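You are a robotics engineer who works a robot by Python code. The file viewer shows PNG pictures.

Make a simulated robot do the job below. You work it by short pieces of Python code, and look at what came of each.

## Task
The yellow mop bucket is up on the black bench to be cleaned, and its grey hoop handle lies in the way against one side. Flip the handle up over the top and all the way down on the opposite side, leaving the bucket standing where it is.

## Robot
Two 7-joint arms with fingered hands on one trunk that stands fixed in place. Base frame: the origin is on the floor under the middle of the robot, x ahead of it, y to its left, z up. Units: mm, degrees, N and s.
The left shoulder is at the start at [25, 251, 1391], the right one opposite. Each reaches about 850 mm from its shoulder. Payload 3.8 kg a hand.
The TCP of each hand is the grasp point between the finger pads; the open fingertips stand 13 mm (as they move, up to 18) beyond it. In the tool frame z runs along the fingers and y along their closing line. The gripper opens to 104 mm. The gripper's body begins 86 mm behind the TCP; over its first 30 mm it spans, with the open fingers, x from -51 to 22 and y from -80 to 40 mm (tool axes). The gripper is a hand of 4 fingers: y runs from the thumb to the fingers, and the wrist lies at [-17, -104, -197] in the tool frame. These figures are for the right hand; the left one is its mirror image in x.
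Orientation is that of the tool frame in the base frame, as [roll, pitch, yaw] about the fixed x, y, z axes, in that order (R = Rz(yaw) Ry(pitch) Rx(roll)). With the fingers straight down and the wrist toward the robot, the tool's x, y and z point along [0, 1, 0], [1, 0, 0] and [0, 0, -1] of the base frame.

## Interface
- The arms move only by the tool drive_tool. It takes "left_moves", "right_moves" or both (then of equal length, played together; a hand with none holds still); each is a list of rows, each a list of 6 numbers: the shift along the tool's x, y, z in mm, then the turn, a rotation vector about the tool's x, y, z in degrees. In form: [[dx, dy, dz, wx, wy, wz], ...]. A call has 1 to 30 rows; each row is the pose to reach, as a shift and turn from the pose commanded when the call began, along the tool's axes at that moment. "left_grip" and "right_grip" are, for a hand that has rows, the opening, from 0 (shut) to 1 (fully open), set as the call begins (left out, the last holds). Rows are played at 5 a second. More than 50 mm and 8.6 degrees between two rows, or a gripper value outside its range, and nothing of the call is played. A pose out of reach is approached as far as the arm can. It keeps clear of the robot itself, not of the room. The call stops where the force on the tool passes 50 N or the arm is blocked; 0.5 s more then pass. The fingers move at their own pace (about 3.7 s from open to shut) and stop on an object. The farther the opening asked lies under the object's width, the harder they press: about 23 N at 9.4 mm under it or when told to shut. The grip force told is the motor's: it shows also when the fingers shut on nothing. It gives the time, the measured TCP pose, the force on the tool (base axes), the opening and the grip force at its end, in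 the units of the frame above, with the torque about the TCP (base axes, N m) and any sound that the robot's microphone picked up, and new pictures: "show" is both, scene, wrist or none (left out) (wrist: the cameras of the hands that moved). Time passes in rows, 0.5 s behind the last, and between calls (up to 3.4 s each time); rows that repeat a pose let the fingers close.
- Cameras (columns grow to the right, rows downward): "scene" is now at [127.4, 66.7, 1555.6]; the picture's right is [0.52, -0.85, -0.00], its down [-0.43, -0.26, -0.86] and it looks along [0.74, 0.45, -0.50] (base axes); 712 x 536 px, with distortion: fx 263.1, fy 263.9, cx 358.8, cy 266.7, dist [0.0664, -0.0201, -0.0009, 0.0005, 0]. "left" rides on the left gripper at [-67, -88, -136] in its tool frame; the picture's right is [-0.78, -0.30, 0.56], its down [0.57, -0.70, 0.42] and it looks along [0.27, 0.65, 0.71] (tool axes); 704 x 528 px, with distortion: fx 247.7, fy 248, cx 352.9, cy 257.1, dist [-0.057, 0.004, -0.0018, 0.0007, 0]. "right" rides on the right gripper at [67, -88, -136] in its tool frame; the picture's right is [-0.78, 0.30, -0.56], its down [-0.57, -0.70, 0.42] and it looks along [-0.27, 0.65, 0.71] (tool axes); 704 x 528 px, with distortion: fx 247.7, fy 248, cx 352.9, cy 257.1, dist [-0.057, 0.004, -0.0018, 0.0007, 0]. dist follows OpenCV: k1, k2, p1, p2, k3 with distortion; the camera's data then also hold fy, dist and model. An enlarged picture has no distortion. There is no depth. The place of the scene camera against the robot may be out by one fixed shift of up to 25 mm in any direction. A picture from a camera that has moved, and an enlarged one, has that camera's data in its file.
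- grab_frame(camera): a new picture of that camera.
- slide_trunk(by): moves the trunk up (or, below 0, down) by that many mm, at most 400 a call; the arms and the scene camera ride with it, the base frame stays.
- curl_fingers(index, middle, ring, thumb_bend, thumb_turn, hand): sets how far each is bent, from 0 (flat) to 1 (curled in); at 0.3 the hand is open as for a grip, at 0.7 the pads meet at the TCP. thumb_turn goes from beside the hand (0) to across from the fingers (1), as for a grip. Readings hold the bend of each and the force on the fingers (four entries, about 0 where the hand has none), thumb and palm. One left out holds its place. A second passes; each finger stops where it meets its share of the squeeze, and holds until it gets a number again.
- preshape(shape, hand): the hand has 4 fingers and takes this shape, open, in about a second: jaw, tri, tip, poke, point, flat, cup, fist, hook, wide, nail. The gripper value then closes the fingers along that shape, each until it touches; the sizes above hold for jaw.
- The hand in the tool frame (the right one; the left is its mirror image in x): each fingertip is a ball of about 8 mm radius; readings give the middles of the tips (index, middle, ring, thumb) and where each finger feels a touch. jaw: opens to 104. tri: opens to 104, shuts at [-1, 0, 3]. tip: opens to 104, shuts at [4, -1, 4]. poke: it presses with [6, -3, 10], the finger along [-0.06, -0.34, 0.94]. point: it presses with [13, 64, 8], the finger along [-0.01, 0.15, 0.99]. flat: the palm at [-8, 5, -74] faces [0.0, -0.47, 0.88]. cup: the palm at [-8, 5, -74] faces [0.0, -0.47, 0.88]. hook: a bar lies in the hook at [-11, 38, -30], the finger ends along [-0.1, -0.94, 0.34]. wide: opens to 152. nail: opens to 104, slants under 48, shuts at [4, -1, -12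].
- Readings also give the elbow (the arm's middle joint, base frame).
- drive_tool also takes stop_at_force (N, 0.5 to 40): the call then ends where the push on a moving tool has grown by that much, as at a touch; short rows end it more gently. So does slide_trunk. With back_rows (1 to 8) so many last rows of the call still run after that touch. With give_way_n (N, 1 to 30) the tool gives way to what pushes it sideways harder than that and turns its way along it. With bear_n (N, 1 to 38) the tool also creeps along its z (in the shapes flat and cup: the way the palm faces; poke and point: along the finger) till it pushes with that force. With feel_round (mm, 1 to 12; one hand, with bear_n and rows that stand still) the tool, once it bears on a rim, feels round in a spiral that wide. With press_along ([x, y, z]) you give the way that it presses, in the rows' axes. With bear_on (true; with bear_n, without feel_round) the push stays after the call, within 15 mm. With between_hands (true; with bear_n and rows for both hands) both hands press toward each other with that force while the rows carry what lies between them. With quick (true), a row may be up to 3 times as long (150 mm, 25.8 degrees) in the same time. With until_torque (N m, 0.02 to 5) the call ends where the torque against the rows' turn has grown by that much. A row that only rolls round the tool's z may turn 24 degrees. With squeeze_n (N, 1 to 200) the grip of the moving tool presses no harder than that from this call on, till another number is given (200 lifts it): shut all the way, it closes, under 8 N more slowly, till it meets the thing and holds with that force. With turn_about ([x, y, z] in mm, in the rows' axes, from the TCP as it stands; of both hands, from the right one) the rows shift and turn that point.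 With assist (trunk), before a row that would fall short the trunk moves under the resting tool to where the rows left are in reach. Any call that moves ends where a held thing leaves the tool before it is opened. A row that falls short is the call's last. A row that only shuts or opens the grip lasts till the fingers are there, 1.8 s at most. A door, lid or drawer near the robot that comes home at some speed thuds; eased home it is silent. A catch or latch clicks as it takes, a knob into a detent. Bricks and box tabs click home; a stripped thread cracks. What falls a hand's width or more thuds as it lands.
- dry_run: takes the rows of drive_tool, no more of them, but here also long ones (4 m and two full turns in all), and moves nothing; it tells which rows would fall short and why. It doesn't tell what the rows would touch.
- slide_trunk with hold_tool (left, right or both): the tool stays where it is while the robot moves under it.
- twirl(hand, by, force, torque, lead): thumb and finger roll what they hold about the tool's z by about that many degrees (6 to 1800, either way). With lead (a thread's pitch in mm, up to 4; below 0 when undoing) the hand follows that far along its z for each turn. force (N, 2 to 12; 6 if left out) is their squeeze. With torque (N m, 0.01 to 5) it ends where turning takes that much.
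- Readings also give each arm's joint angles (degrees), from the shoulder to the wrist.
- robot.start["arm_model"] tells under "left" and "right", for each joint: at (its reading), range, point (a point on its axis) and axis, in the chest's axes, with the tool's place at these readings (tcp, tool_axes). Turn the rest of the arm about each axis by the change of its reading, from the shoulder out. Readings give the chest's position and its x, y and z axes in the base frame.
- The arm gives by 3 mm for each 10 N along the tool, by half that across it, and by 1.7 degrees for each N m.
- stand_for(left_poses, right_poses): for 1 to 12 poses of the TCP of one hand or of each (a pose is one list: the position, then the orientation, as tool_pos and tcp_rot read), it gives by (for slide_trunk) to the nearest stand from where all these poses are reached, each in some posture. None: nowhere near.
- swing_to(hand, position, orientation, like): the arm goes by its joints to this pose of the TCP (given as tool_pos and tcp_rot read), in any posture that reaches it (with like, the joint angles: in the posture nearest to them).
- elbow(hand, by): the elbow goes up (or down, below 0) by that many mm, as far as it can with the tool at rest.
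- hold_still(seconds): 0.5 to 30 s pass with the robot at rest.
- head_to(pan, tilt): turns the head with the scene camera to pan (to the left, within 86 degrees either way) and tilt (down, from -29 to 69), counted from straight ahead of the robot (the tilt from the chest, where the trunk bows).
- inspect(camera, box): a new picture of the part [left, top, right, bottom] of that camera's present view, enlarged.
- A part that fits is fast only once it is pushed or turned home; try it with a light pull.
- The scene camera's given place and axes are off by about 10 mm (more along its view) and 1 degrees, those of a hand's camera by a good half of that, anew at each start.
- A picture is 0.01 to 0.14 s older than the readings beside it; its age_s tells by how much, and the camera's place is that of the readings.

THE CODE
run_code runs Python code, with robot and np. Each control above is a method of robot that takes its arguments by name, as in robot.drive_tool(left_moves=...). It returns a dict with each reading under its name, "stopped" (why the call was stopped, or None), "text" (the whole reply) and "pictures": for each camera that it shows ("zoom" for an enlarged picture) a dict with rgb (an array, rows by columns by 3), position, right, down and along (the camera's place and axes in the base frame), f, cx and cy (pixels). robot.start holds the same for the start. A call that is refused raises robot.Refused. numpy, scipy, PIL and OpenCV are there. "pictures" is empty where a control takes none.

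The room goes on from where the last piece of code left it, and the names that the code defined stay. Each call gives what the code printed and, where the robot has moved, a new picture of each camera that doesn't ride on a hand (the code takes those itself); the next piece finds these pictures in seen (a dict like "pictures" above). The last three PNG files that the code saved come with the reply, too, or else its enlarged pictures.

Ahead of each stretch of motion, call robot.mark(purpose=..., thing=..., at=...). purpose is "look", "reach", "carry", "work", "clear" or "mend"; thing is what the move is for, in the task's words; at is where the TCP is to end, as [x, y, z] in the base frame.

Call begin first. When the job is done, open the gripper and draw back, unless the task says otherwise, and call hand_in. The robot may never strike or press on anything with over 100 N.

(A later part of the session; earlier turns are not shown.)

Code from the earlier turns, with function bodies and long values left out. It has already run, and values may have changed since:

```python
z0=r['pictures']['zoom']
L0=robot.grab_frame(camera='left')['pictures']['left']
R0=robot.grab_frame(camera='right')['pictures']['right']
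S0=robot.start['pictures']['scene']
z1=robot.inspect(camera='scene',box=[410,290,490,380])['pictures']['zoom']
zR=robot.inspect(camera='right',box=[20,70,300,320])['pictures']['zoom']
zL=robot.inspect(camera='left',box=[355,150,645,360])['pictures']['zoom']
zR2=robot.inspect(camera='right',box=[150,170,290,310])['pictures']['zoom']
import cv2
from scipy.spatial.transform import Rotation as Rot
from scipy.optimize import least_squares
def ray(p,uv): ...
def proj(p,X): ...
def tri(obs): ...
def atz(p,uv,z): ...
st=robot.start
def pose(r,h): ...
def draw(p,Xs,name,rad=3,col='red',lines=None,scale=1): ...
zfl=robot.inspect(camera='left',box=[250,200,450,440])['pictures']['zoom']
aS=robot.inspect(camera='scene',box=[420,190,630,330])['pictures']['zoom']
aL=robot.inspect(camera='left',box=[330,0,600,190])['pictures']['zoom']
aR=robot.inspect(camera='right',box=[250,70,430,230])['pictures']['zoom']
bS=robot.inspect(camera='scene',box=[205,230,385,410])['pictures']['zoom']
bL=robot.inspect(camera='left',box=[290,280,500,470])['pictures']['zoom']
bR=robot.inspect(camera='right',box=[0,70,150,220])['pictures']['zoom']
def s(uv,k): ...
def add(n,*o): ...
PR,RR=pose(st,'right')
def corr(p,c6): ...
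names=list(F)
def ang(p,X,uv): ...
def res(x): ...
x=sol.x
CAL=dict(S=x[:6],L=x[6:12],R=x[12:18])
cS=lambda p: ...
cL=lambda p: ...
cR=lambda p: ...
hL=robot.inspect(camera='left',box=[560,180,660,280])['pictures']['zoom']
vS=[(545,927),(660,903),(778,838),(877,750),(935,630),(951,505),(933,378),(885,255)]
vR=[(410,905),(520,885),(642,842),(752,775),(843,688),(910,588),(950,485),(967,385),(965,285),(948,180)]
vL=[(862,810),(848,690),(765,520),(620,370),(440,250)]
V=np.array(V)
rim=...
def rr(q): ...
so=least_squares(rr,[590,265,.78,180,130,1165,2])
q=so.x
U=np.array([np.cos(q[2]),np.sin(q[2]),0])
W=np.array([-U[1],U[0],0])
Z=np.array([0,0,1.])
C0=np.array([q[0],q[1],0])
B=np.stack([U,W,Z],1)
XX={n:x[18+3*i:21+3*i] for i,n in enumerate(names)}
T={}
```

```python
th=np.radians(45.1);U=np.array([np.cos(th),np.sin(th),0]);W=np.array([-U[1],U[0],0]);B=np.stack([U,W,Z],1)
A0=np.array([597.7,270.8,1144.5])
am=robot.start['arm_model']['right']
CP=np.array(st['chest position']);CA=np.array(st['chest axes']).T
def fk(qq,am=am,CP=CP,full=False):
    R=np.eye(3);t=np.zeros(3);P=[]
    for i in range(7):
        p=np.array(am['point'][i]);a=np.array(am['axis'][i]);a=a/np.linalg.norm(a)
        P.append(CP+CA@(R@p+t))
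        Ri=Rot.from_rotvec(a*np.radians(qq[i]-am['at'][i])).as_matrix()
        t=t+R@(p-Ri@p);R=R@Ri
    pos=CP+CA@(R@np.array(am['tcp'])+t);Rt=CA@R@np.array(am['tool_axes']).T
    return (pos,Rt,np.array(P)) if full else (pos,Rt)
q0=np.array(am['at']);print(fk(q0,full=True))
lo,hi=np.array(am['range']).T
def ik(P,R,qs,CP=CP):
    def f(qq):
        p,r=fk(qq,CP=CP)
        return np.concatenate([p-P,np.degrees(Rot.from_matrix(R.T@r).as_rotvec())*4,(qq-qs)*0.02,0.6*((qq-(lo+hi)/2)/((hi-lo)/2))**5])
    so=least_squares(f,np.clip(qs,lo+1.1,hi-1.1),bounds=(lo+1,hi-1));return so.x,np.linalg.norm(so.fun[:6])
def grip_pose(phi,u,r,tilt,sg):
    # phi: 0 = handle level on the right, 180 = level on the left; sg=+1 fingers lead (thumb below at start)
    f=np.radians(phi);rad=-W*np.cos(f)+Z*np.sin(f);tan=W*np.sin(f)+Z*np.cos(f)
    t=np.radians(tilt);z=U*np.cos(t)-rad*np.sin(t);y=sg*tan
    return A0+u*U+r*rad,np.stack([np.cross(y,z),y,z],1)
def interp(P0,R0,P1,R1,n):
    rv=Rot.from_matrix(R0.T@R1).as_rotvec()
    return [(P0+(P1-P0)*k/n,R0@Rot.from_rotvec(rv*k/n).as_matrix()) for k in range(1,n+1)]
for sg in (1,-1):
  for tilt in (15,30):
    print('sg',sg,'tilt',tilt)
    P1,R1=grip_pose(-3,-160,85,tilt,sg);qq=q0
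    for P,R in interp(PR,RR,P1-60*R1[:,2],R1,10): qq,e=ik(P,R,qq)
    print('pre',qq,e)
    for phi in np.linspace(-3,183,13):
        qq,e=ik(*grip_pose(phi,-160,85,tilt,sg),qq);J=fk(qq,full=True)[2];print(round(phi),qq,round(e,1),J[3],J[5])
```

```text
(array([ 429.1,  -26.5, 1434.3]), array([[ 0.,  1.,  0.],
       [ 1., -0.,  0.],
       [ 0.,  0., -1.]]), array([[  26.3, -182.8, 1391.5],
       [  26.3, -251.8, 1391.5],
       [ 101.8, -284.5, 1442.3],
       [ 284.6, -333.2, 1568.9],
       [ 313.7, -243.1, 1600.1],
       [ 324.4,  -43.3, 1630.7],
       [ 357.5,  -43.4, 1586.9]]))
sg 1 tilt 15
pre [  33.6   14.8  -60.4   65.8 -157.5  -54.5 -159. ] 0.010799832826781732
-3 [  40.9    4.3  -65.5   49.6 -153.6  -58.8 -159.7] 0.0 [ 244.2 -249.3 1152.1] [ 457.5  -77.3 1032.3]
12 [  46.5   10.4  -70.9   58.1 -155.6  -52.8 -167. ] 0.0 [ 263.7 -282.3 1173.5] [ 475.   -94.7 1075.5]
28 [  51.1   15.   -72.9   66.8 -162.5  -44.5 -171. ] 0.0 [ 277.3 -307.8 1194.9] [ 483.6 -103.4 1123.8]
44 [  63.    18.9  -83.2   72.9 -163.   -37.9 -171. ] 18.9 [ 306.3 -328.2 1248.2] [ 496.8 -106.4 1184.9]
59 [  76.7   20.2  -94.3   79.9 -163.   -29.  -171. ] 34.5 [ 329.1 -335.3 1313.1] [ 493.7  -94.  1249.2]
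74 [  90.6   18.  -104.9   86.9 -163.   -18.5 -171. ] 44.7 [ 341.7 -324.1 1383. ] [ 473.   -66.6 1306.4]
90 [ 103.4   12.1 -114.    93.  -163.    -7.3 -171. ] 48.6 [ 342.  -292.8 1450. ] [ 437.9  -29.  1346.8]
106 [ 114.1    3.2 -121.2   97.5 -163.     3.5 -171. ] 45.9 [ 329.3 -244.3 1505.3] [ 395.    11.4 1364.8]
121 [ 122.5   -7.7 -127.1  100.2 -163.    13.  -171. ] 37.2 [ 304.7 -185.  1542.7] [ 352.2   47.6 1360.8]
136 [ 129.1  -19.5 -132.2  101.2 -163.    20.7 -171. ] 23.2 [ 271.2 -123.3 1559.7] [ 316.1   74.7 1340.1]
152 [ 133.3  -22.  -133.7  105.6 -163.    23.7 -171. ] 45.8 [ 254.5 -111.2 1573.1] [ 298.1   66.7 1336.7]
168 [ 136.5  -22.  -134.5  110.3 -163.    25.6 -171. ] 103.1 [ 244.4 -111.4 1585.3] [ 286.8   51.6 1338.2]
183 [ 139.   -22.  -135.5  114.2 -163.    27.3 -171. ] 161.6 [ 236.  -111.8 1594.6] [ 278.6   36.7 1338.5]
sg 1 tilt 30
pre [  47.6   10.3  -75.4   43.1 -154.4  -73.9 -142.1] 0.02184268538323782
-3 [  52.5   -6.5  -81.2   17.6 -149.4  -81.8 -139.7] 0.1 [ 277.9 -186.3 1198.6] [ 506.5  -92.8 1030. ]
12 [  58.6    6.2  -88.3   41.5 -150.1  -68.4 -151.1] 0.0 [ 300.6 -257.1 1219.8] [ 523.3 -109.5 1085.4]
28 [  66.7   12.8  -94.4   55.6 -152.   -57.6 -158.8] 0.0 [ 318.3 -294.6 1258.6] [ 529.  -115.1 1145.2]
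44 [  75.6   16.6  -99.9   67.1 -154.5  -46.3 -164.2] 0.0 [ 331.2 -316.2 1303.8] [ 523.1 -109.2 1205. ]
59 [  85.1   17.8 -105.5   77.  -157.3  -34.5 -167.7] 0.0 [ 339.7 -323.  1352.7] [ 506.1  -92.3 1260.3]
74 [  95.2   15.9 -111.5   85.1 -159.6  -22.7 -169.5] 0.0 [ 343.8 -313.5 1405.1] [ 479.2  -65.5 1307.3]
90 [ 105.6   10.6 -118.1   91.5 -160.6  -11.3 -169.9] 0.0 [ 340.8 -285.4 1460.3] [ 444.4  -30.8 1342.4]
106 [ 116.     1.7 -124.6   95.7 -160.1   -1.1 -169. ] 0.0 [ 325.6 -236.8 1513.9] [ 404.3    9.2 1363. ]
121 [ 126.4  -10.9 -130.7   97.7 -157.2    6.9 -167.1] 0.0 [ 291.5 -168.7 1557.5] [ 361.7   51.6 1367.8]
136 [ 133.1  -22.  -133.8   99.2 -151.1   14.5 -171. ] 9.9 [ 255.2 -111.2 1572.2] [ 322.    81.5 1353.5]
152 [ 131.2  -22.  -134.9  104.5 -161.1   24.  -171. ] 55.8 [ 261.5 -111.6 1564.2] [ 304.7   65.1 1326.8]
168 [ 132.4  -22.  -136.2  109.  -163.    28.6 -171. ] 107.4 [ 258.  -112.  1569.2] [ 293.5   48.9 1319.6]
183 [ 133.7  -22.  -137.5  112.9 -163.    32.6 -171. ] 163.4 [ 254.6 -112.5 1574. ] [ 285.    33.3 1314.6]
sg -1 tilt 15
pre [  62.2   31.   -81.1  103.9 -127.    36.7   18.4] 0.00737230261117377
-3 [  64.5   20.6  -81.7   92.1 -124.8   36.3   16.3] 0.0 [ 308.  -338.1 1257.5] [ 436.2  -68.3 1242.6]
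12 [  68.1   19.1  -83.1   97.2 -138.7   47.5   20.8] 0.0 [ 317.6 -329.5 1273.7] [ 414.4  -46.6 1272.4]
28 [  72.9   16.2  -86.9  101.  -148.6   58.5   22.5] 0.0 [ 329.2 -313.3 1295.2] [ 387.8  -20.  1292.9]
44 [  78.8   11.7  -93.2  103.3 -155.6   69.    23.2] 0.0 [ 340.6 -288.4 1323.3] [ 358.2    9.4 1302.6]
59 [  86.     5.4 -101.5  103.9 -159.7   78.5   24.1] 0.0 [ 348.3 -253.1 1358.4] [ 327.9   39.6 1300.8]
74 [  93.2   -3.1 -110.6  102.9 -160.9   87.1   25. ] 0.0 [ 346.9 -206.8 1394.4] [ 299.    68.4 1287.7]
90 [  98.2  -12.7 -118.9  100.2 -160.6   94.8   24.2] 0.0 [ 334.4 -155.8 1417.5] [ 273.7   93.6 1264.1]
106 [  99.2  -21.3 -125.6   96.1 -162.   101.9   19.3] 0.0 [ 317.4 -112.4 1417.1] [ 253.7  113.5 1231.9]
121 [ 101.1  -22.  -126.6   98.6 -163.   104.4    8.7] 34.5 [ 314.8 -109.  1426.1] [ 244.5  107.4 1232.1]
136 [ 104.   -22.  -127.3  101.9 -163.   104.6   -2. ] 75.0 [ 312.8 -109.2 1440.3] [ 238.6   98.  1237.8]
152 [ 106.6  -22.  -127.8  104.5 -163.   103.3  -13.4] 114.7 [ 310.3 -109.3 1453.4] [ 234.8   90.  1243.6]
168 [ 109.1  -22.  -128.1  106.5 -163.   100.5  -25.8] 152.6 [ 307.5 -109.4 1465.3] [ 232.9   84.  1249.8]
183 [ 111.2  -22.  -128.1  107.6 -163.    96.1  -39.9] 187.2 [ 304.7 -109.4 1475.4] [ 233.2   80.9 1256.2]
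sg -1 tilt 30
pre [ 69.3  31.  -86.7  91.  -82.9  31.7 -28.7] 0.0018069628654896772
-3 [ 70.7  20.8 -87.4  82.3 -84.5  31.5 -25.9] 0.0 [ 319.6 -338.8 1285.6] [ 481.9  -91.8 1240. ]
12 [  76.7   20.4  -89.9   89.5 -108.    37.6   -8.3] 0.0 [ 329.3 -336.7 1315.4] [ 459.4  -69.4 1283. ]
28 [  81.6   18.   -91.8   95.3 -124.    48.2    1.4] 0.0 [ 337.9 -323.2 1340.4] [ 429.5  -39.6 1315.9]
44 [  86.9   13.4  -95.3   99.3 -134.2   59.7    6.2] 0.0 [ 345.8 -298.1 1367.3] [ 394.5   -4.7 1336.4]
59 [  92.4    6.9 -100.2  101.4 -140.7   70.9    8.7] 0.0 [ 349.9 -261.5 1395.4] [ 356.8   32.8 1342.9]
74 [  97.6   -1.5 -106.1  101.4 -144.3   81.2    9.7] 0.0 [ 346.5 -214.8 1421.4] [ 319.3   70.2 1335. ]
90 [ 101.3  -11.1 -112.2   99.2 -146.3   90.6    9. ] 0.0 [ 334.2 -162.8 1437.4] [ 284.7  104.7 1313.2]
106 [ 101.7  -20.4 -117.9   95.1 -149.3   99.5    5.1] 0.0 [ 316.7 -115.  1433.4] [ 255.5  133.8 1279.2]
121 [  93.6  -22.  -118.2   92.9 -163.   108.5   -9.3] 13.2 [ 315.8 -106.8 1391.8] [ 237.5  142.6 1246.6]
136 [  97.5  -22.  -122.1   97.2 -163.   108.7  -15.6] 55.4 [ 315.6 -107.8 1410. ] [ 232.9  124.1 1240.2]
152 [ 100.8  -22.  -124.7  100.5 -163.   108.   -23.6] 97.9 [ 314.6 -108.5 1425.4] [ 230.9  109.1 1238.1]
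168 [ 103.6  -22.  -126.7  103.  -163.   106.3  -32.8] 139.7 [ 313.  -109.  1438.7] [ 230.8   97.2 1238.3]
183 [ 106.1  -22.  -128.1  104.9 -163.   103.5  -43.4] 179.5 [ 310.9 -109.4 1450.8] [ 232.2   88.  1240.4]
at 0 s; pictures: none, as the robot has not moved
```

```python
import time
AM=robot.start['arm_model']
def mk(h):
    a=AM[h];ax=np.array(a['axis']);ax/=np.linalg.norm(ax,axis=1)[:,None]
    Ks=np.array([[[0,-v[2],v[1]],[v[2],0,-v[0]],[-v[1],v[0],0]] for v in ax])
    return dict(p=np.array(a['point']),ax=ax,K=Ks,K2=Ks@Ks,at=np.array(a['at']),tcp=np.array(a['tcp']),T=np.array(a['tool_axes']).T)
MD={h:mk(h) for h in AM};I3=np.eye(3)
def fkj(h,qq,dz=0):
    m=MD[h];R=CA.copy();t=CP+[0,0,dz];P=np.zeros((7,3));A=np.zeros((7,3));d=np.radians(qq-m['at']);sn=np.sin(d);cs=np.cos(d)
    for i in range(7):
        P[i]=R@m['p'][i]+t;A[i]=R@m['ax'][i]
        R=R@(I3+sn[i]*m['K'][i]+(1-cs[i])*m['K2'][i]);t=P[i]-R@m['p'][i]
    return R@m['tcp']+t,R@m['T'],P,A
mid=(lo+hi)/2;half=(hi-lo)/2
def ik2(h,P,R,qq,dz=0,it=25):
    qq=qq.copy()
    for k in range(it):
        p,r,Pj,A=fkj(h,qq,dz)
        e=np.concatenate([(P-p)/250,cv2.Rodrigues(R@r.T)[0].ravel()])
        J=np.vstack([np.cross(A,p-Pj).T/250,A.T]);Ji=J.T@np.linalg.inv(J@J.T+1e-3*np.eye(6))
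        n=(qq-mid)/half;g=-(0.25*n**7+0.01*n)*(k<it-4)
        dq=Ji@e+g-Ji@(J@g);dq*=min(1,0.35/np.abs(dq).max())
        qq=np.clip(qq+np.degrees(dq),lo+1,hi-1)
    return qq,np.linalg.norm(e)*250,Pj
rng=np.random.default_rng(0);t0=time.time();out=[]
phis=np.linspace(-3,183,10)
for h in('right','left'):
 for sg in(1,-1):
  for tilt in(10,25,40):
   for dz in(-200,-100,0):
    seen_=[]
    for k in range(8):
        qs=np.array([50,30,-50,80,rng.uniform(-150,150),rng.uniform(-90,90),rng.uniform(-150,150)],float)
        qq,e,_=ik2(h,*grip_pose(phis[0],-160,85,tilt,sg),qs,dz,50)
        if e>2 or any(np.abs(qq-a)[4:].max()<70 for a in seen_): continue
        seen_.append(qq);Q=[];E=[];D=[]
        for phi in phis:
            qq,e,Pj=ik2(h,*grip_pose(phi,-160,85,tilt,sg),qq,dz,14);Q.append(qq);E.append(e)
            D.append(min(np.hypot(*(Pj[3]+(Pj[5]-Pj[3])*a)[:2]) for a in np.linspace(0,1,5)))
        Q=np.array(Q);mg=np.minimum(Q-lo,hi-Q).min()
        if max(E)<5: out.append((h,sg,tilt,dz,Q));print(h,sg,tilt,dz,'margin',round(mg),'trunk',round(min(D)),'step',round(np.abs(np.diff(Q,axis=0)).max()),Q[0].round(),Q[-1].round())
print(time.time()-t0)
```

```text
right 1 10 -200 margin 12 trunk 262 step 11 [  27.  -11.  -21.   90.  120.  -26. -100.] [107. -10. -93. 101.  50. -75. -94.]
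right 1 10 -100 margin 8 trunk 228 step 14 [  21.  -15.  -15.   77.  128.  -42. -118.] [ 88. -11. -97. 102.  32. -79. -95.]
right 1 10 -100 margin 7 trunk 273 step 32 [ 46.  14. -69.  77.  50.  41.  -1.] [ 108.  -16. -111.  102.   43.  -65.  -77.]
right 1 10 0 margin 9 trunk 276 step 46 [ 29.  -3. -39.  54.  -4.  52.  29.] [  85.  -14. -112.   96.   24.  -70.  -83.]
right 1 10 0 margin 5 trunk 224 step 19 [  23.  -18.   -5.   54.  131.  -60. -132.] [  66.   -9.  -97.   96.   13.  -77. -103.]
right 1 25 -200 margin 2 trunk 252 step 31 [ 49.  12. -54.  79.  15.  32.  41.] [ 124.  -21. -103.   93. -115.   73.  104.]
right 1 25 -200 margin 3 trunk 266 step 11 [ 34. -10. -17.  79. 123. -43. -93.] [113. -20. -96.  93.  56. -83. -82.]
right 1 25 -100 margin 3 trunk 268 step 12 [  30.  -13.  -12.   64.  127.  -57. -108.] [  92.  -20. -100.   93.   36.  -88.  -82.]
right 1 25 0 margin 4 trunk 264 step 18 [  36.  -16.    1.   35.  124.  -77. -124.] [  68.  -19. -101.   87.   14.  -88.  -90.]
right -1 10 -200 margin 4 trunk 260 step 12 [ 47. -19. -18. 100.  25. -99. 168.] [ 57.  -2. -89.  99. -72. -63.  99.]
right -1 10 0 margin 9 trunk 212 step 16 [ 24. -14. -21.  94.  24. -75. 153.] [  38.   -6.  -93.   66. -104.  -67.  130.]
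right -1 25 -200 margin 4 trunk 256 step 23 [ 53.  -9. -21.  92.  49. -94. 162.] [ 56. -10. -91.  93. -71. -77.  88.]
right -1 25 -100 margin 5 trunk 229 step 18 [ 41.  -7. -22.  92.  45. -86. 153.] [ 42. -10. -91.  80. -89. -73. 101.]
right -1 25 0 margin 8 trunk 207 step 18 [ 32.  -5. -25.  86.  46. -75. 143.] [  34.  -14.  -92.   59. -101.  -77.  118.]
left -1 10 -100 margin 1 trunk 270 step 40 [ 104.   -8. -118.   72.   73. -103.  -51.] [  13.   26.  -56.  118. -103.  -90.   79.]
left -1 10 0 margin 4 trunk 251 step 46 [  42.  -18.  -41.   65.  -41. -111. -100.] [  -1.   15.  -43.   99. -118.  -84.  101.]
left -1 10 0 margin 6 trunk 270 step 33 [  87.   -8. -115.   65.   57. -104.  -50.] [   7.   21.  -54.   99. -110.  -93.   97.]
left -1 25 0 margin 3 trunk 284 step 34 [  80.  -17. -107.   39.   52. -109.  -55.] [  12.   34.  -65.  104. -104.  -93.  106.]
2.896533727645874
at 0 s; pictures: none, as the robot has not moved
```

```python
rim=[(cS(z1),[s(a,2) for a in [(0,765),(200,806),(400,821),(745,690),(800,635),(850,560),(880,470)]]),
(cR(zR2),[s(a,2) for a in [(0,775),(150,808),(300,824),(715,712),(800,627)]]),
(cL(hL),[s(a,2) for a in [(600,1048),(660,950),(700,850),(715,750)]]),
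(cL(bL),[s(a,2) for a in [(1100,238),(1250,247),(1400,234),(900,195),(660,40)]]),
(cS(bS),[s(a,2) for a in [(1000,520),(1100,655),(1200,716),(1320,756)]]),
(cR(bR),[s(a,2) for a in [(603,740),(640,920),(700,1030)]])]
so=least_squares(rr,[597,270,.787,186,140,1155,2]);q2=so.x;print(q2,np.degrees(q2[2]),q2[6],so.fun)
Vb=(V-A0)@B;print(Vb)
def ell(q,n=200):
    cx,cy,th,a,b,z,e=q;t=np.linspace(0,2*np.pi,n)
    u=a*np.sign(np.cos(t))*abs(np.cos(t))**(2/e);v=b*np.sign(np.sin(t))*abs(np.sin(t))**(2/e)
    return np.stack([cx+u*np.cos(th)-v*np.sin(th),cy+u*np.sin(th)+v*np.cos(th),z+0*t],1)
E=ell(q2,2000)
for v in V: print(np.linalg.norm((E-v)[:,:2],axis=1).min())
t=np.linspace(0,np.pi,40)
def hoop(phi,a=202.5,b=151): 
    f=np.radians(phi);return A0+np.outer(-a*np.cos(t),U)+np.outer(b*np.sin(t),-W*np.cos(f)+Z*np.sin(f))
ln=[('red',ell(q2)),('cyan',hoop(-2.5)),('lime',[A0-220*U,A0+220*U])]
draw(cS(z0),None,'o1.png',lines=ln,scale=2);draw(cR(zR),None,'o2.png',lines=ln,scale=2);draw(cL(zL),None,'o3.png',lines=ln,scale=2)
```

```text
[ 596.8  271.2    0.8  186.7  137.9 1154.5    2. ] 45.4702166175701 2.043030138952166 [-0.1 -1.2  0.6 -0.5 -0.5 -0.1  0.3 -0.7 -0.8  0.4  1.4 -0.8 -0.8 -0.3  0.5  1.1 -1.9 -1.9 -2.1 -0.6  0.1 -0.8  3.4  2.  -0.2  2.1  1.3  0.2]
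[[-202.7   -0.4    0.9]
 [-201.4  -19.6   -1.3]
 [-194.1  -44.4   -2.3]
 [-180.2  -70.2   -4.9]
 [-160.2  -93.6   -5. ]
 [-135.5 -113.1   -4.6]
 [-104.9 -129.8   -5.7]
 [ -73.8 -140.2   -4.3]]
15.621254932778768
15.879986750955087
15.276852822290213
14.752033600026284
14.259590976044096
13.793943383875085
13.707544488987368
12.92173757010164
at 0 s; pictures: o1.png, o2.png, o3.png
```

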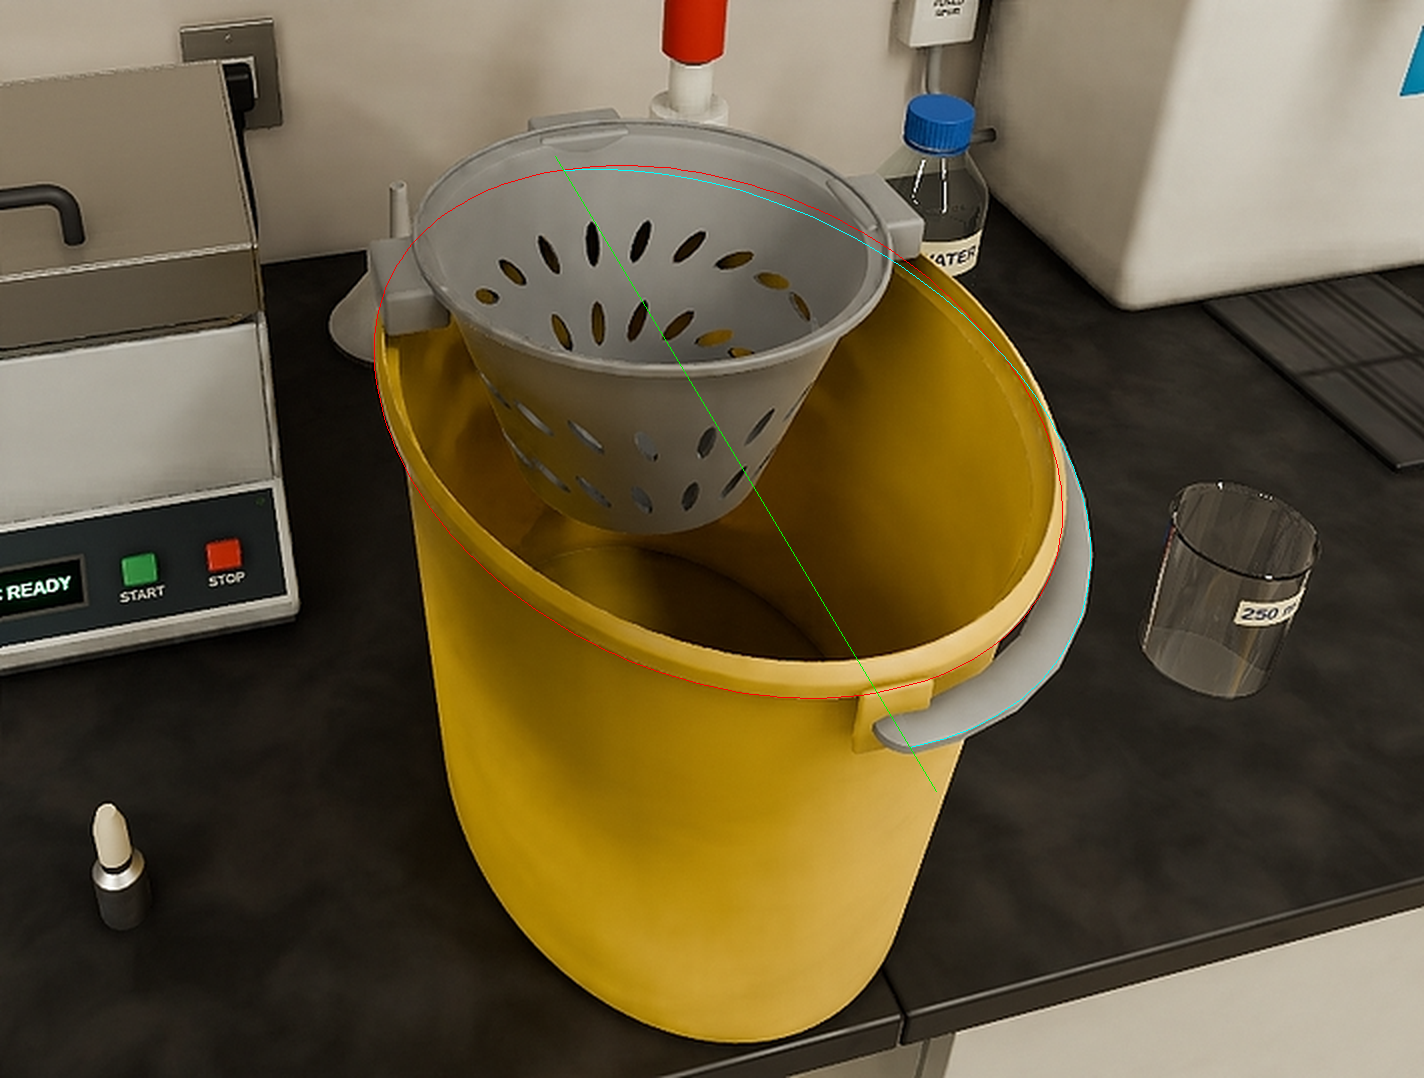

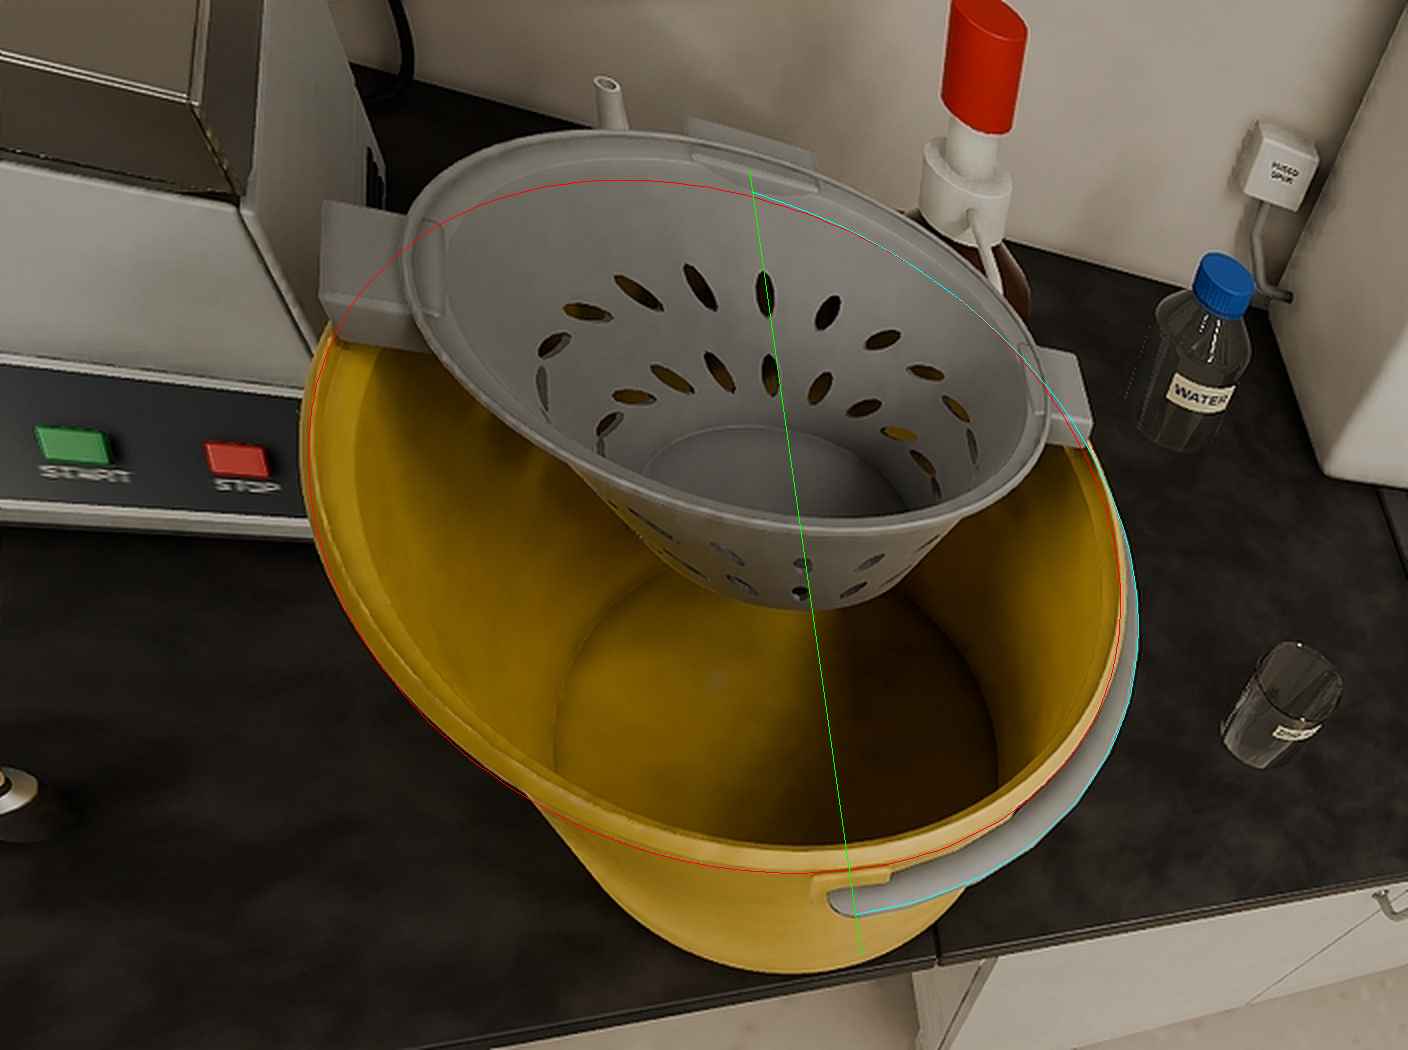

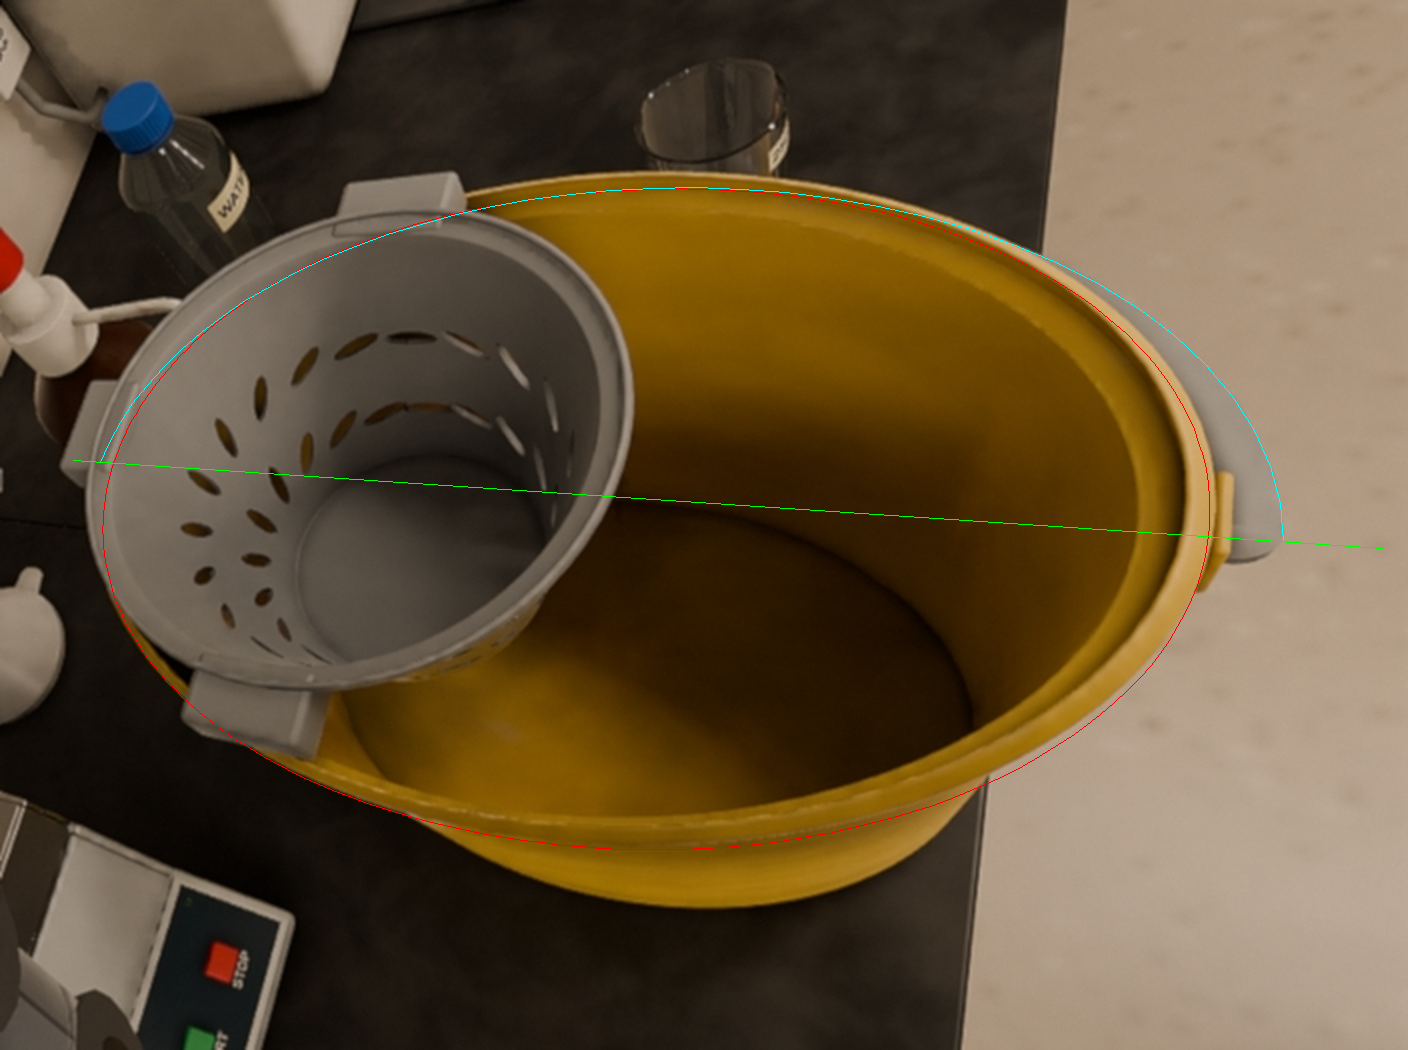

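```python
def rows(P0,R0,poses): return [[*map(float,R0.T@(P-P0)),*map(float,np.degrees(Rot.from_matrix(R0.T@R).as_rotvec()))] for P,R in poses]
P1,R1=grip_pose(-3,-150,98,35,1)
path=interp(PR,RR,P1-70*R1[:,2],R1,6)+[grip_pose(f,-150,98,np.interp(f,[0,180],[35,10]),1) for f in np.linspace(-3,183,19)]
r=robot.dry_run(right_moves=rows(PR,RR,path));print(r)
```

```text
{'stopped': None, 'text': 'right hand would fall short: row 7, 8, 16, 17, 18, 19, 20, 21 (row 7: the arm is stretched; short by 71.0 mm and 0.0 degrees; another posture of the arm reaches the last pose; with assist the robot looks for a place from which the rows are in reach)\nright fingertips at the last pose, as now bent (base frame): [[432.0, 221.0, 1083.0], [420.0, 241.0, 1081.0], [403.0, 258.0, 1080.0], [419.0, 234.0, 1201.0]]', 'right hand would fall short': 'row 7, 8, 16, 17, 18, 19, 20, 21 (row 7: the arm is stretched; short by 71.0 mm and 0.0 degrees; another posture of the arm reaches the last pose; with assist the robot looks for a place from which the rows are in reach)', 'right fingertips at the last pose, as now bent (base frame)': [[432.0, 221.0, 1083.0], [420.0, 241.0, 1081.0], [403.0, 258.0, 1080.0], [419.0, 234.0, 1201.0]], 'pictures': {}}
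at 0 s; pictures: scene
```

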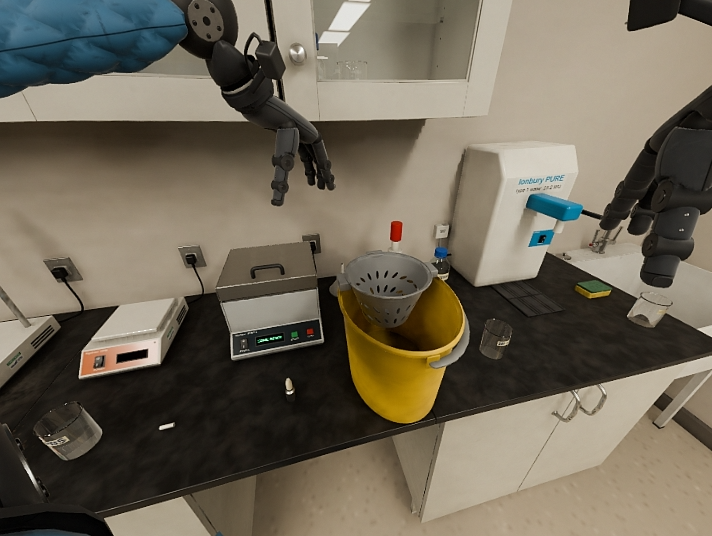

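```python
def hp(t,inset=4.0,a=202.5,b=151.):
    t=np.radians(t);p=np.array([-a*np.cos(t),b*np.sin(t)]);n=np.array([-np.cos(t)/a,np.sin(t)/b]);n/=np.linalg.norm(n)
    p=p-inset*n;return p[0],p[1],np.degrees(np.arctan2(n[1],-n[0]))
print([np.round(hp(t),1) for t in (25,30,35,40,45,50)])
t0=time.time()
for dz in (0,-80,-160):
  for (ta,tb) in ((0,0),(10,10),(20,20),(25,0),(30,10)):
    u,r_,_=hp(38)
    G=lambda f:(lambda P,R:(P-[0,0,dz],R))(*grip_pose(f,u,r_,np.interp(f,[20,130],[ta,tb]),1))
    P1,R1=G(-3)
    path=interp(PR,RR,P1-70*R1[:,2],R1,6)+[G(f) for f in np.linspace(-3,183,19)]
    r=robot.dry_run(right_moves=rows(PR,RR,path));print(dz,ta,tb,r['text'].split('\n')[0][:230])
print(time.time()-t0)
```

```text
[array([-180.1,   61.7,   32. ]), array([-172.2,   73.1,   37.7]), array([-163. ,   83.9,   43.2]), array([-152.5,   94.1,   48.4]), array([-140.8,  103.6,   53.3]), array([-128. ,  112.3,   58. ])]
0 0 0 right hand would fall short: row 3, 4, 5, 6, 7, 8, 9, 10, 11, 12, 13, 14, 15, 16, 17, 18, 19, 20, 21 (row 3: joint 5 at its end (1 is at the shoulder); short by 16.0 mm and 5.0 degrees; another posture of the arm reaches the last 
0 10 10 right hand would fall short: row 3, 4, 5, 6, 7, 8, 9, 10, 11, 12, 13, 14, 15, 16, 17, 18, 19, 20, 21, 22 (row 3: joint 5 at its end (1 is at the shoulder); short by 22.0 mm and 7.0 degrees; another posture of the arm reaches the l
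0 20 20 right hand would fall short: row 3, 4, 5, 6, 7, 8, 9, 10, 11, 12, 13, 14, 15, 16, 17, 18, 19, 20 (row 3: joint 5 at its end (1 is at the shoulder); short by 23.0 mm and 8.0 degrees; another posture of the arm reaches the last pose
0 25 0 right hand would fall short: row 13, 14, 15, 16, 17, 18, 19, 20, 21 (row 13: joint 5, 7 at its end (1 is at the shoulder); short by 16.0 mm and 12.0 degrees; another posture of the arm reaches the last pose; with assist the robot 
0 30 10 right hand would fall short: row 14, 15, 16, 17, 18, 19, 20, 21, 22 (row 14: joint 5, 7 at its end (1 is at the shoulder); short by 11.0 mm and 9.0 degrees; another posture of the arm reaches the last pose; with assist the robot l
-80 0 0 right hand would fall short: row 3, 4, 5, 6, 7, 8, 9, 10, 11, 12, 13, 14, 15, 16, 17, 18, 19, 20, 21 (row 3: joint 5 at its end (1 is at the shoulder); short by 6.0 mm and 2.0 degrees; another posture of the arm reaches the last p
-80 10 10 right hand would fall short: row 3, 4, 5, 6, 7, 8, 9, 10, 11, 12, 13, 14, 15, 16, 17, 18, 19, 20, 21 (row 3: joint 5 at its end (1 is at the shoulder); short by 10.0 mm and 4.0 degrees; another posture of the arm reaches the last 
-80 20 20 right hand would fall short: row 3, 4 (row 3: joint 5 at its end (1 is at the shoulder); short by 5.0 mm and 2.0 degrees; another posture of the arm reaches the last pose; with assist the robot looks for a place from which the row
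-80 25 0 right hand would fall short: row 14, 15, 16, 17, 18, 19, 20, 21 (row 14: joint 5, 7 at its end (1 is at the shoulder); short by 12.0 mm and 9.0 degrees; another posture of the arm reaches the last pose; with assist the robot looks
-80 30 10 right hand would fall short: row 16, 17, 18, 19, 20, 21 (row 16: joint 5, 7 at its end (1 is at the shoulder); short by 4.0 mm and 3.0 degrees; another posture of the arm reaches the last pose; with assist the robot looks for a pl
-160 0 0 right hand would fall short: row 4, 5, 6, 7, 8, 9, 10, 11, 12, 13, 14, 15, 16, 17, 18, 19, 20, 21 (row 4: joint 5 at its end (1 is at the shoulder); short by 26.0 mm and 15.0 degrees; another posture of the arm reaches the last po
-160 10 10 right hand would fall short: row 4, 5, 6, 7, 8, 9, 10, 11, 12, 13, 14, 15, 16, 17, 18, 19, 20 (row 4: joint 5 at its end (1 is at the shoulder); short by 29.0 mm and 17.0 degrees; another posture of the arm reaches the last pose; 
-160 20 20 every row is in reach
-160 25 0 right hand would fall short: row 16, 17, 18, 19, 20, 21 (row 16: joint 5, 7 at its end (1 is at the shoulder); short by 8.0 mm and 6.0 degrees; another posture of the arm reaches the last pose; with assist the robot looks for a pl
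-160 30 10 every row is in reach
23.1234130859375
at 0 s; pictures: scene
```

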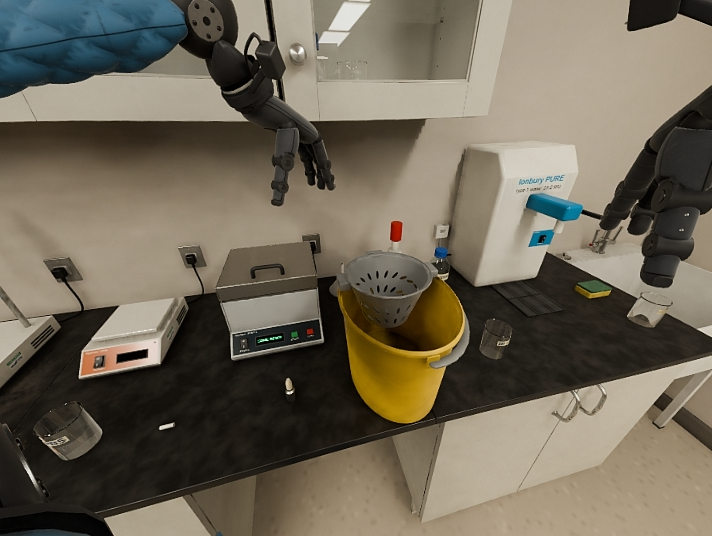

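```python
u,r_,nn=hp(38);print(u,r_,nn)
def ikmin(h,P,R,qq,dz=0,it=12):
    qq=qq.copy()
    for k in range(it):
        p,r,Pj,A=fkj(h,qq,dz)
        e=np.concatenate([(P-p)/250,cv2.Rodrigues(R@r.T)[0].ravel()])
        J=np.vstack([np.cross(A,p-Pj).T/250,A.T]);w=np.clip(np.minimum(qq-lo,hi-qq)/10,0.02,1);Jw=J*w
        dq=w*(Jw.T@np.linalg.solve(Jw@Jw.T+1e-4*np.eye(6),e));dq*=min(1,0.35/np.abs(dq).max())
        qq=np.clip(qq+np.degrees(dq),lo+1,hi-1)
    return qq,np.linalg.norm(e)*250,Pj
for dz in(-100,-150):
 for tilt in (15,20):
  for seed in ([32,-12,-14,72,-55,50,80],[35,0,-35,72,-25,45,55]):
    qq=np.array(seed,float);print(dz,tilt)
    for i,f in enumerate(np.linspace(-3,183,25)):
        qq,e,Pj=ikmin('right',*grip_pose(f,u,r_,tilt,1),qq,dz)
        if i%4==0: print('  ',round(f),qq.round(),round(e,1),Pj[3].round(),Pj[5].round())
```

```text
-156.81045607194147 90.0712874030408 46.33581289943002
-100 15
   -3 [ 24. -16. -11.  72. -55.  49.  67.] 0.0 [ 176. -160. 1019.] [ 463.  -79. 1032.]
   28 [ 34.  -6. -19.  80. -69.  49.  68.] 0.0 [ 223. -208. 1038.] [ 489. -104. 1126.]
   59 [ 45.   1. -31.  89. -86.  49.  74.] 0.0 [ 268. -245. 1076.] [ 477.  -92. 1225.]
   90 [  56.    4.  -44.   98. -106.   54.   81.] 0.0 [ 305. -253. 1127.] [ 430.  -45. 1302.]
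   121 [  67.    1.  -58.  102. -125.   65.   86.] 0.0 [ 328. -230. 1176.] [ 362.   22. 1333.]
code18:9: RuntimeWarning: divide by zero encountered in scalar divide
  dq=w*(Jw.T@np.linalg.solve(Jw@Jw.T+1e-4*np.eye(6),e));dq*=min(1,0.35/np.abs(dq).max())
   152 [  75.   -6.  -74.  102. -141.   76.   85.] 0.0 [ 334. -188. 1214.] [ 292.   92. 1311.]
   183 [  81.  -14.  -92.   98. -153.   86.   82.] 0.0 [ 326. -144. 1236.] [ 241.  143. 1241.]
-100 15
   -3 [ 29.  -3. -31.  72. -24.  39.  51.] 0.0 [ 202. -223. 1021.] [ 463.  -79. 1032.]
   28 [ 42.   8. -41.  80. -36.  35.  52.] 0.0 [ 255. -280. 1064.] [ 489. -104. 1126.]
   59 [ 60.  17. -58.  89. -51.  27.  60.] 0.0 [ 306. -324. 1145.] [ 477.  -92. 1225.]
   90 [ 89.  19. -86.  98. -73.  16.  81.] 0.0 [ 340. -330. 1286.] [ 430.  -45. 1302.]
   121 [ 112.    8. -105.  102. -116.   20.  122.] 0.0 [ 330. -267. 1403.] [ 362.   22. 1333.]
   152 [ 119.   -8. -110.  102. -125.   41.  122.] 0.0 [ 309. -181. 1433.] [ 292.   92. 1310.]
   183 [ 115.  -22. -114.   98. -131.   64.  111.] 0.0 [ 295. -106. 1397.] [ 241.  143. 1241.]
-100 20
   -3 [ 27. -14. -11.  68. -54.  53.  70.] 0.0 [ 192. -168. 1026.] [ 479.  -85. 1031.]
   28 [ 37.  -5. -20.  77. -67.  53.  72.] 0.0 [ 237. -215. 1049.] [ 504. -110. 1134.]
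   59 [ 48.   2. -32.  87. -84.  52.  78.] 0.0 [ 280. -249. 1090.] [ 487.  -93. 1239.]
   90 [  60.    4.  -46.   96. -105.   57.   86.] 0.0 [ 315. -254. 1146.] [ 435.  -41. 1318.]
   121 [  71.   -0.  -60.  100. -124.   67.   91.] 0.0 [ 335. -226. 1198.] [ 361.   33. 1347.]
   152 [  80.   -8.  -76.  100. -139.   79.   91.] 0.0 [ 337. -177. 1237.] [ 287.  106. 1318.]
   183 [  84.  -18.  -95.   95. -150.   88.   88.] 0.0 [ 323. -126. 1256.] [ 234.  159. 1240.]
-100 20
   -3 [ 32.  -1. -32.  68. -23.  44.  54.] 0.0 [ 217. -229. 1031.] [ 479.  -85. 1031.]
   28 [ 45.   9. -43.  77. -36.  39.  56.] 0.0 [ 267. -284. 1078.] [ 504. -110. 1134.]
   59 [ 63.  17. -59.  87. -52.  31.  65.] 0.0 [ 313. -323. 1160.] [ 487.  -93. 1239.]
   90 [ 90.  18. -84.  96. -74.  22.  86.] 0.0 [ 342. -324. 1289.] [ 435.  -41. 1318.]
   121 [ 112.    6. -102.  100. -106.   26.  117.] 0.0 [ 330. -259. 1403.] [ 361.   33. 1347.]
   152 [ 120.  -10. -108.  100. -119.   45.  122.] 0.0 [ 304. -168. 1435.] [ 287.  106. 1318.]
   183 [ 106.  -22. -109.   95. -133.   74.  107.] 0.0 [ 307. -105. 1360.] [ 234.  159. 1240.]
-150 15
   -3 [ 26. -14. -14.  80. -59.  41.  76.] 0.0 [ 184. -166.  972.] [ 463.  -79. 1032.]
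   28 [ 38.  -4. -22.  84. -71.  44.  77.] 0.0 [ 242. -219. 1003.] [ 489. -104. 1126.]
   59 [ 51.   3. -33.  91. -86.  47.  82.] 0.0 [ 291. -253. 1055.] [ 477.  -92. 1225.]
   90 [  65.    5.  -45.   96. -103.   54.   87.] 0.0 [ 326. -258. 1119.] [ 430.  -45. 1302.]
   121 [  77.    1.  -59.  100. -119.   64.   89.] 0.0 [ 343. -232. 1177.] [ 362.   22. 1333.]
   152 [  86.   -6.  -74.  101. -132.   76.   88.] 0.0 [ 343. -189. 1222.] [ 292.   92. 1311.]
   183 [  92.  -15.  -91.   99. -143.   85.   85.] 0.0 [ 331. -142. 1247.] [ 241.  143. 1241.]
-150 15
   -3 [ 32.  -1. -32.  80. -25.  31.  56.] 0.0 [ 213. -232.  978.] [ 463.  -79. 1032.]
   28 [ 48.  11. -44.  84. -35.  29.  58.] 0.0 [ 274. -293. 1038.] [ 489. -104. 1126.]
   59 [ 69.  19. -62.  91. -49.  24.  65.] 0.0 [ 322. -332. 1136.] [ 477.  -92. 1225.]
   90 [ 97.  19. -87.  96. -66.  17.  81.] 0.0 [ 339. -329. 1276.] [ 430.  -45. 1302.]
   121 [ 131.    4. -116.  100.  -94.    7.  117.] 0.0 [ 282. -246. 1439.] [ 362.   22. 1333.]
   152 [ 140.  -12. -118.  101. -112.   24.  127.] 0.0 [ 241. -159. 1466.] [ 292.   92. 1310.]
   183 [ 127.  -22. -113.   99. -121.   57.  111.] 0.0 [ 265. -106. 1405.] [ 241.  143. 1241.]
-150 20
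   -3 [ 29. -13. -14.  76. -57.  46.  78.] 0.0 [ 198. -173.  979.] [ 479.  -85. 1031.]
   28 [ 41.  -3. -23.  81. -69.  48.  80.] 0.0 [ 255. -224. 1014.] [ 504. -110. 1134.]
   59 [ 55.   4. -34.  88. -84.  51.  85.] 0.0 [ 301. -256. 1071.] [ 487.  -93. 1239.]
   90 [  68.    5.  -47.   94. -101.   57.   91.] 0.0 [ 333. -256. 1137.] [ 435.  -41. 1318.]
   121 [  80.    0.  -60.   98. -117.   67.   94.] 0.0 [ 346. -226. 1198.] [ 361.   33. 1347.]
   152 [  90.   -8.  -75.   99. -130.   78.   93.] 0.0 [ 341. -178. 1242.] [ 287.  106. 1318.]
   183 [  95.  -18.  -93.   96. -140.   87.   90.] 0.0 [ 324. -126. 1263.] [ 234.  159. 1240.]
-150 20
   -3 [ 35.   1. -33.  76. -23.  36.  59.] 0.0 [ 226. -239.  987.] [ 479.  -85. 1031.]
   28 [ 51.  11. -45.  81. -35.  33.  62.] 0.0 [ 284. -295. 1051.] [ 504. -110. 1134.]
   59 [ 71.  18. -62.  88. -50.  29.  70.] 0.0 [ 327. -329. 1149.] [ 487.  -93. 1239.]
   90 [ 97.  18. -84.  94. -68.  24.  86.] 0.0 [ 340. -322. 1276.] [ 435.  -41. 1318.]
   121 [ 120.    6. -103.   98.  -91.   25.  108.] 0.0 [ 312. -258. 1394.] [ 361.   33. 1347.]
   152 [ 131.  -10. -110.   99. -106.   38.  118.] 0.0 [ 270. -168. 1437.] [ 287.  106. 1318.]
   183 [ 119.  -22. -108.   96. -123.   68.  107.] 0.0 [ 284. -105. 1372.] [ 234.  159. 1240.]
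at 0 s; pictures: none, as the robot has not moved
```

```python
TILT=18
Pg,Rg=grip_pose(-3.5,u,r_,TILT,1)
robot.mark(purpose='reach',thing='grey hoop handle of the mop bucket',at=[float(a) for a in Pg-Rg@[4,0,4]])
r=robot.slide_trunk(by=-100)
r=robot.preshape(shape='tip',hand='right');print(r['text']);last=r
L1=robot.grab_frame(camera='left')['pictures']['left'];R1_=robot.grab_frame(camera='right')['pictures']['right']
draw(cL(L1),None,'L1.png',lines=ln,scale=2);draw(cR(R1_),None,'R1.png',lines=ln,scale=2)
```

```text
time: 2.7
left_tool_pos: [448.2, 389.4, 1327.2]
left_tcp_rot: [-179.8, 0.2, 89.9]
left_contact_force: [0.2, -0.3, -0.4]
left_wrist_torque: [0.0, 0.0, -0.03]
left_width: 103.7
left_grip_force: 0.0
left_shape: jaw
left_bend: [0.3, 0.3, 0.3, 0.3, 0.98]
left_finger forces: [0.0, 0.0, 0.0, 0.0, 0.1, 0.0]
left_fingertips: [[-12.4, 58.8, 3.0], [10.8, 59.1, 4.3], [35.4, 59.3, 0.0], [-0.7, -59.9, 1.0]]
left_joint angles: [-0.9, 119.7, 26.4, 107.8, 107.2, -67.1, 31.1]
left_elbow: [72.5, 525.2, 1459.9]
right_tool_pos: [431.0, -24.7, 1332.3]
right_tcp_rot: [-179.9, 0.1, 90.0]
right_contact_force: [-0.4, -0.6, -0.4]
right_wrist_torque: [-0.02, -0.04, 0.0]
right_width: 98.2
right_grip_force: 0.1
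right_shape: tip
right_bend: [0.32, 0.92, 0.91, 0.3, 0.98]
right_finger forces: [0.1, 0.1, 0.0, 0.0, 0.0, 0.0]
right_fingertips: [[12.4, 58.1, 3.1], [-11.2, -3.4, -44.3], [-29.6, -6.7, -48.0], [0.4, -59.8, 0.7]]
right_joint angles: [120.8, 19.1, -76.6, 104.1, -95.5, 102.2, -96.5]
right_elbow: [309.6, -328.7, 1447.5]
trunk travel left (down, up): [-442.0, 315.0]
chest position: [19.2, 1.6, 1289.6]
chest axes: [[0.9989, 0.0, -0.046], [0.0, 1.0, -0.0011], [0.046, 0.0011, 0.9989]]
head pan, tilt: [31.2, 30.1]
at 3 s; pictures: scene, L1.png, R1.png
```

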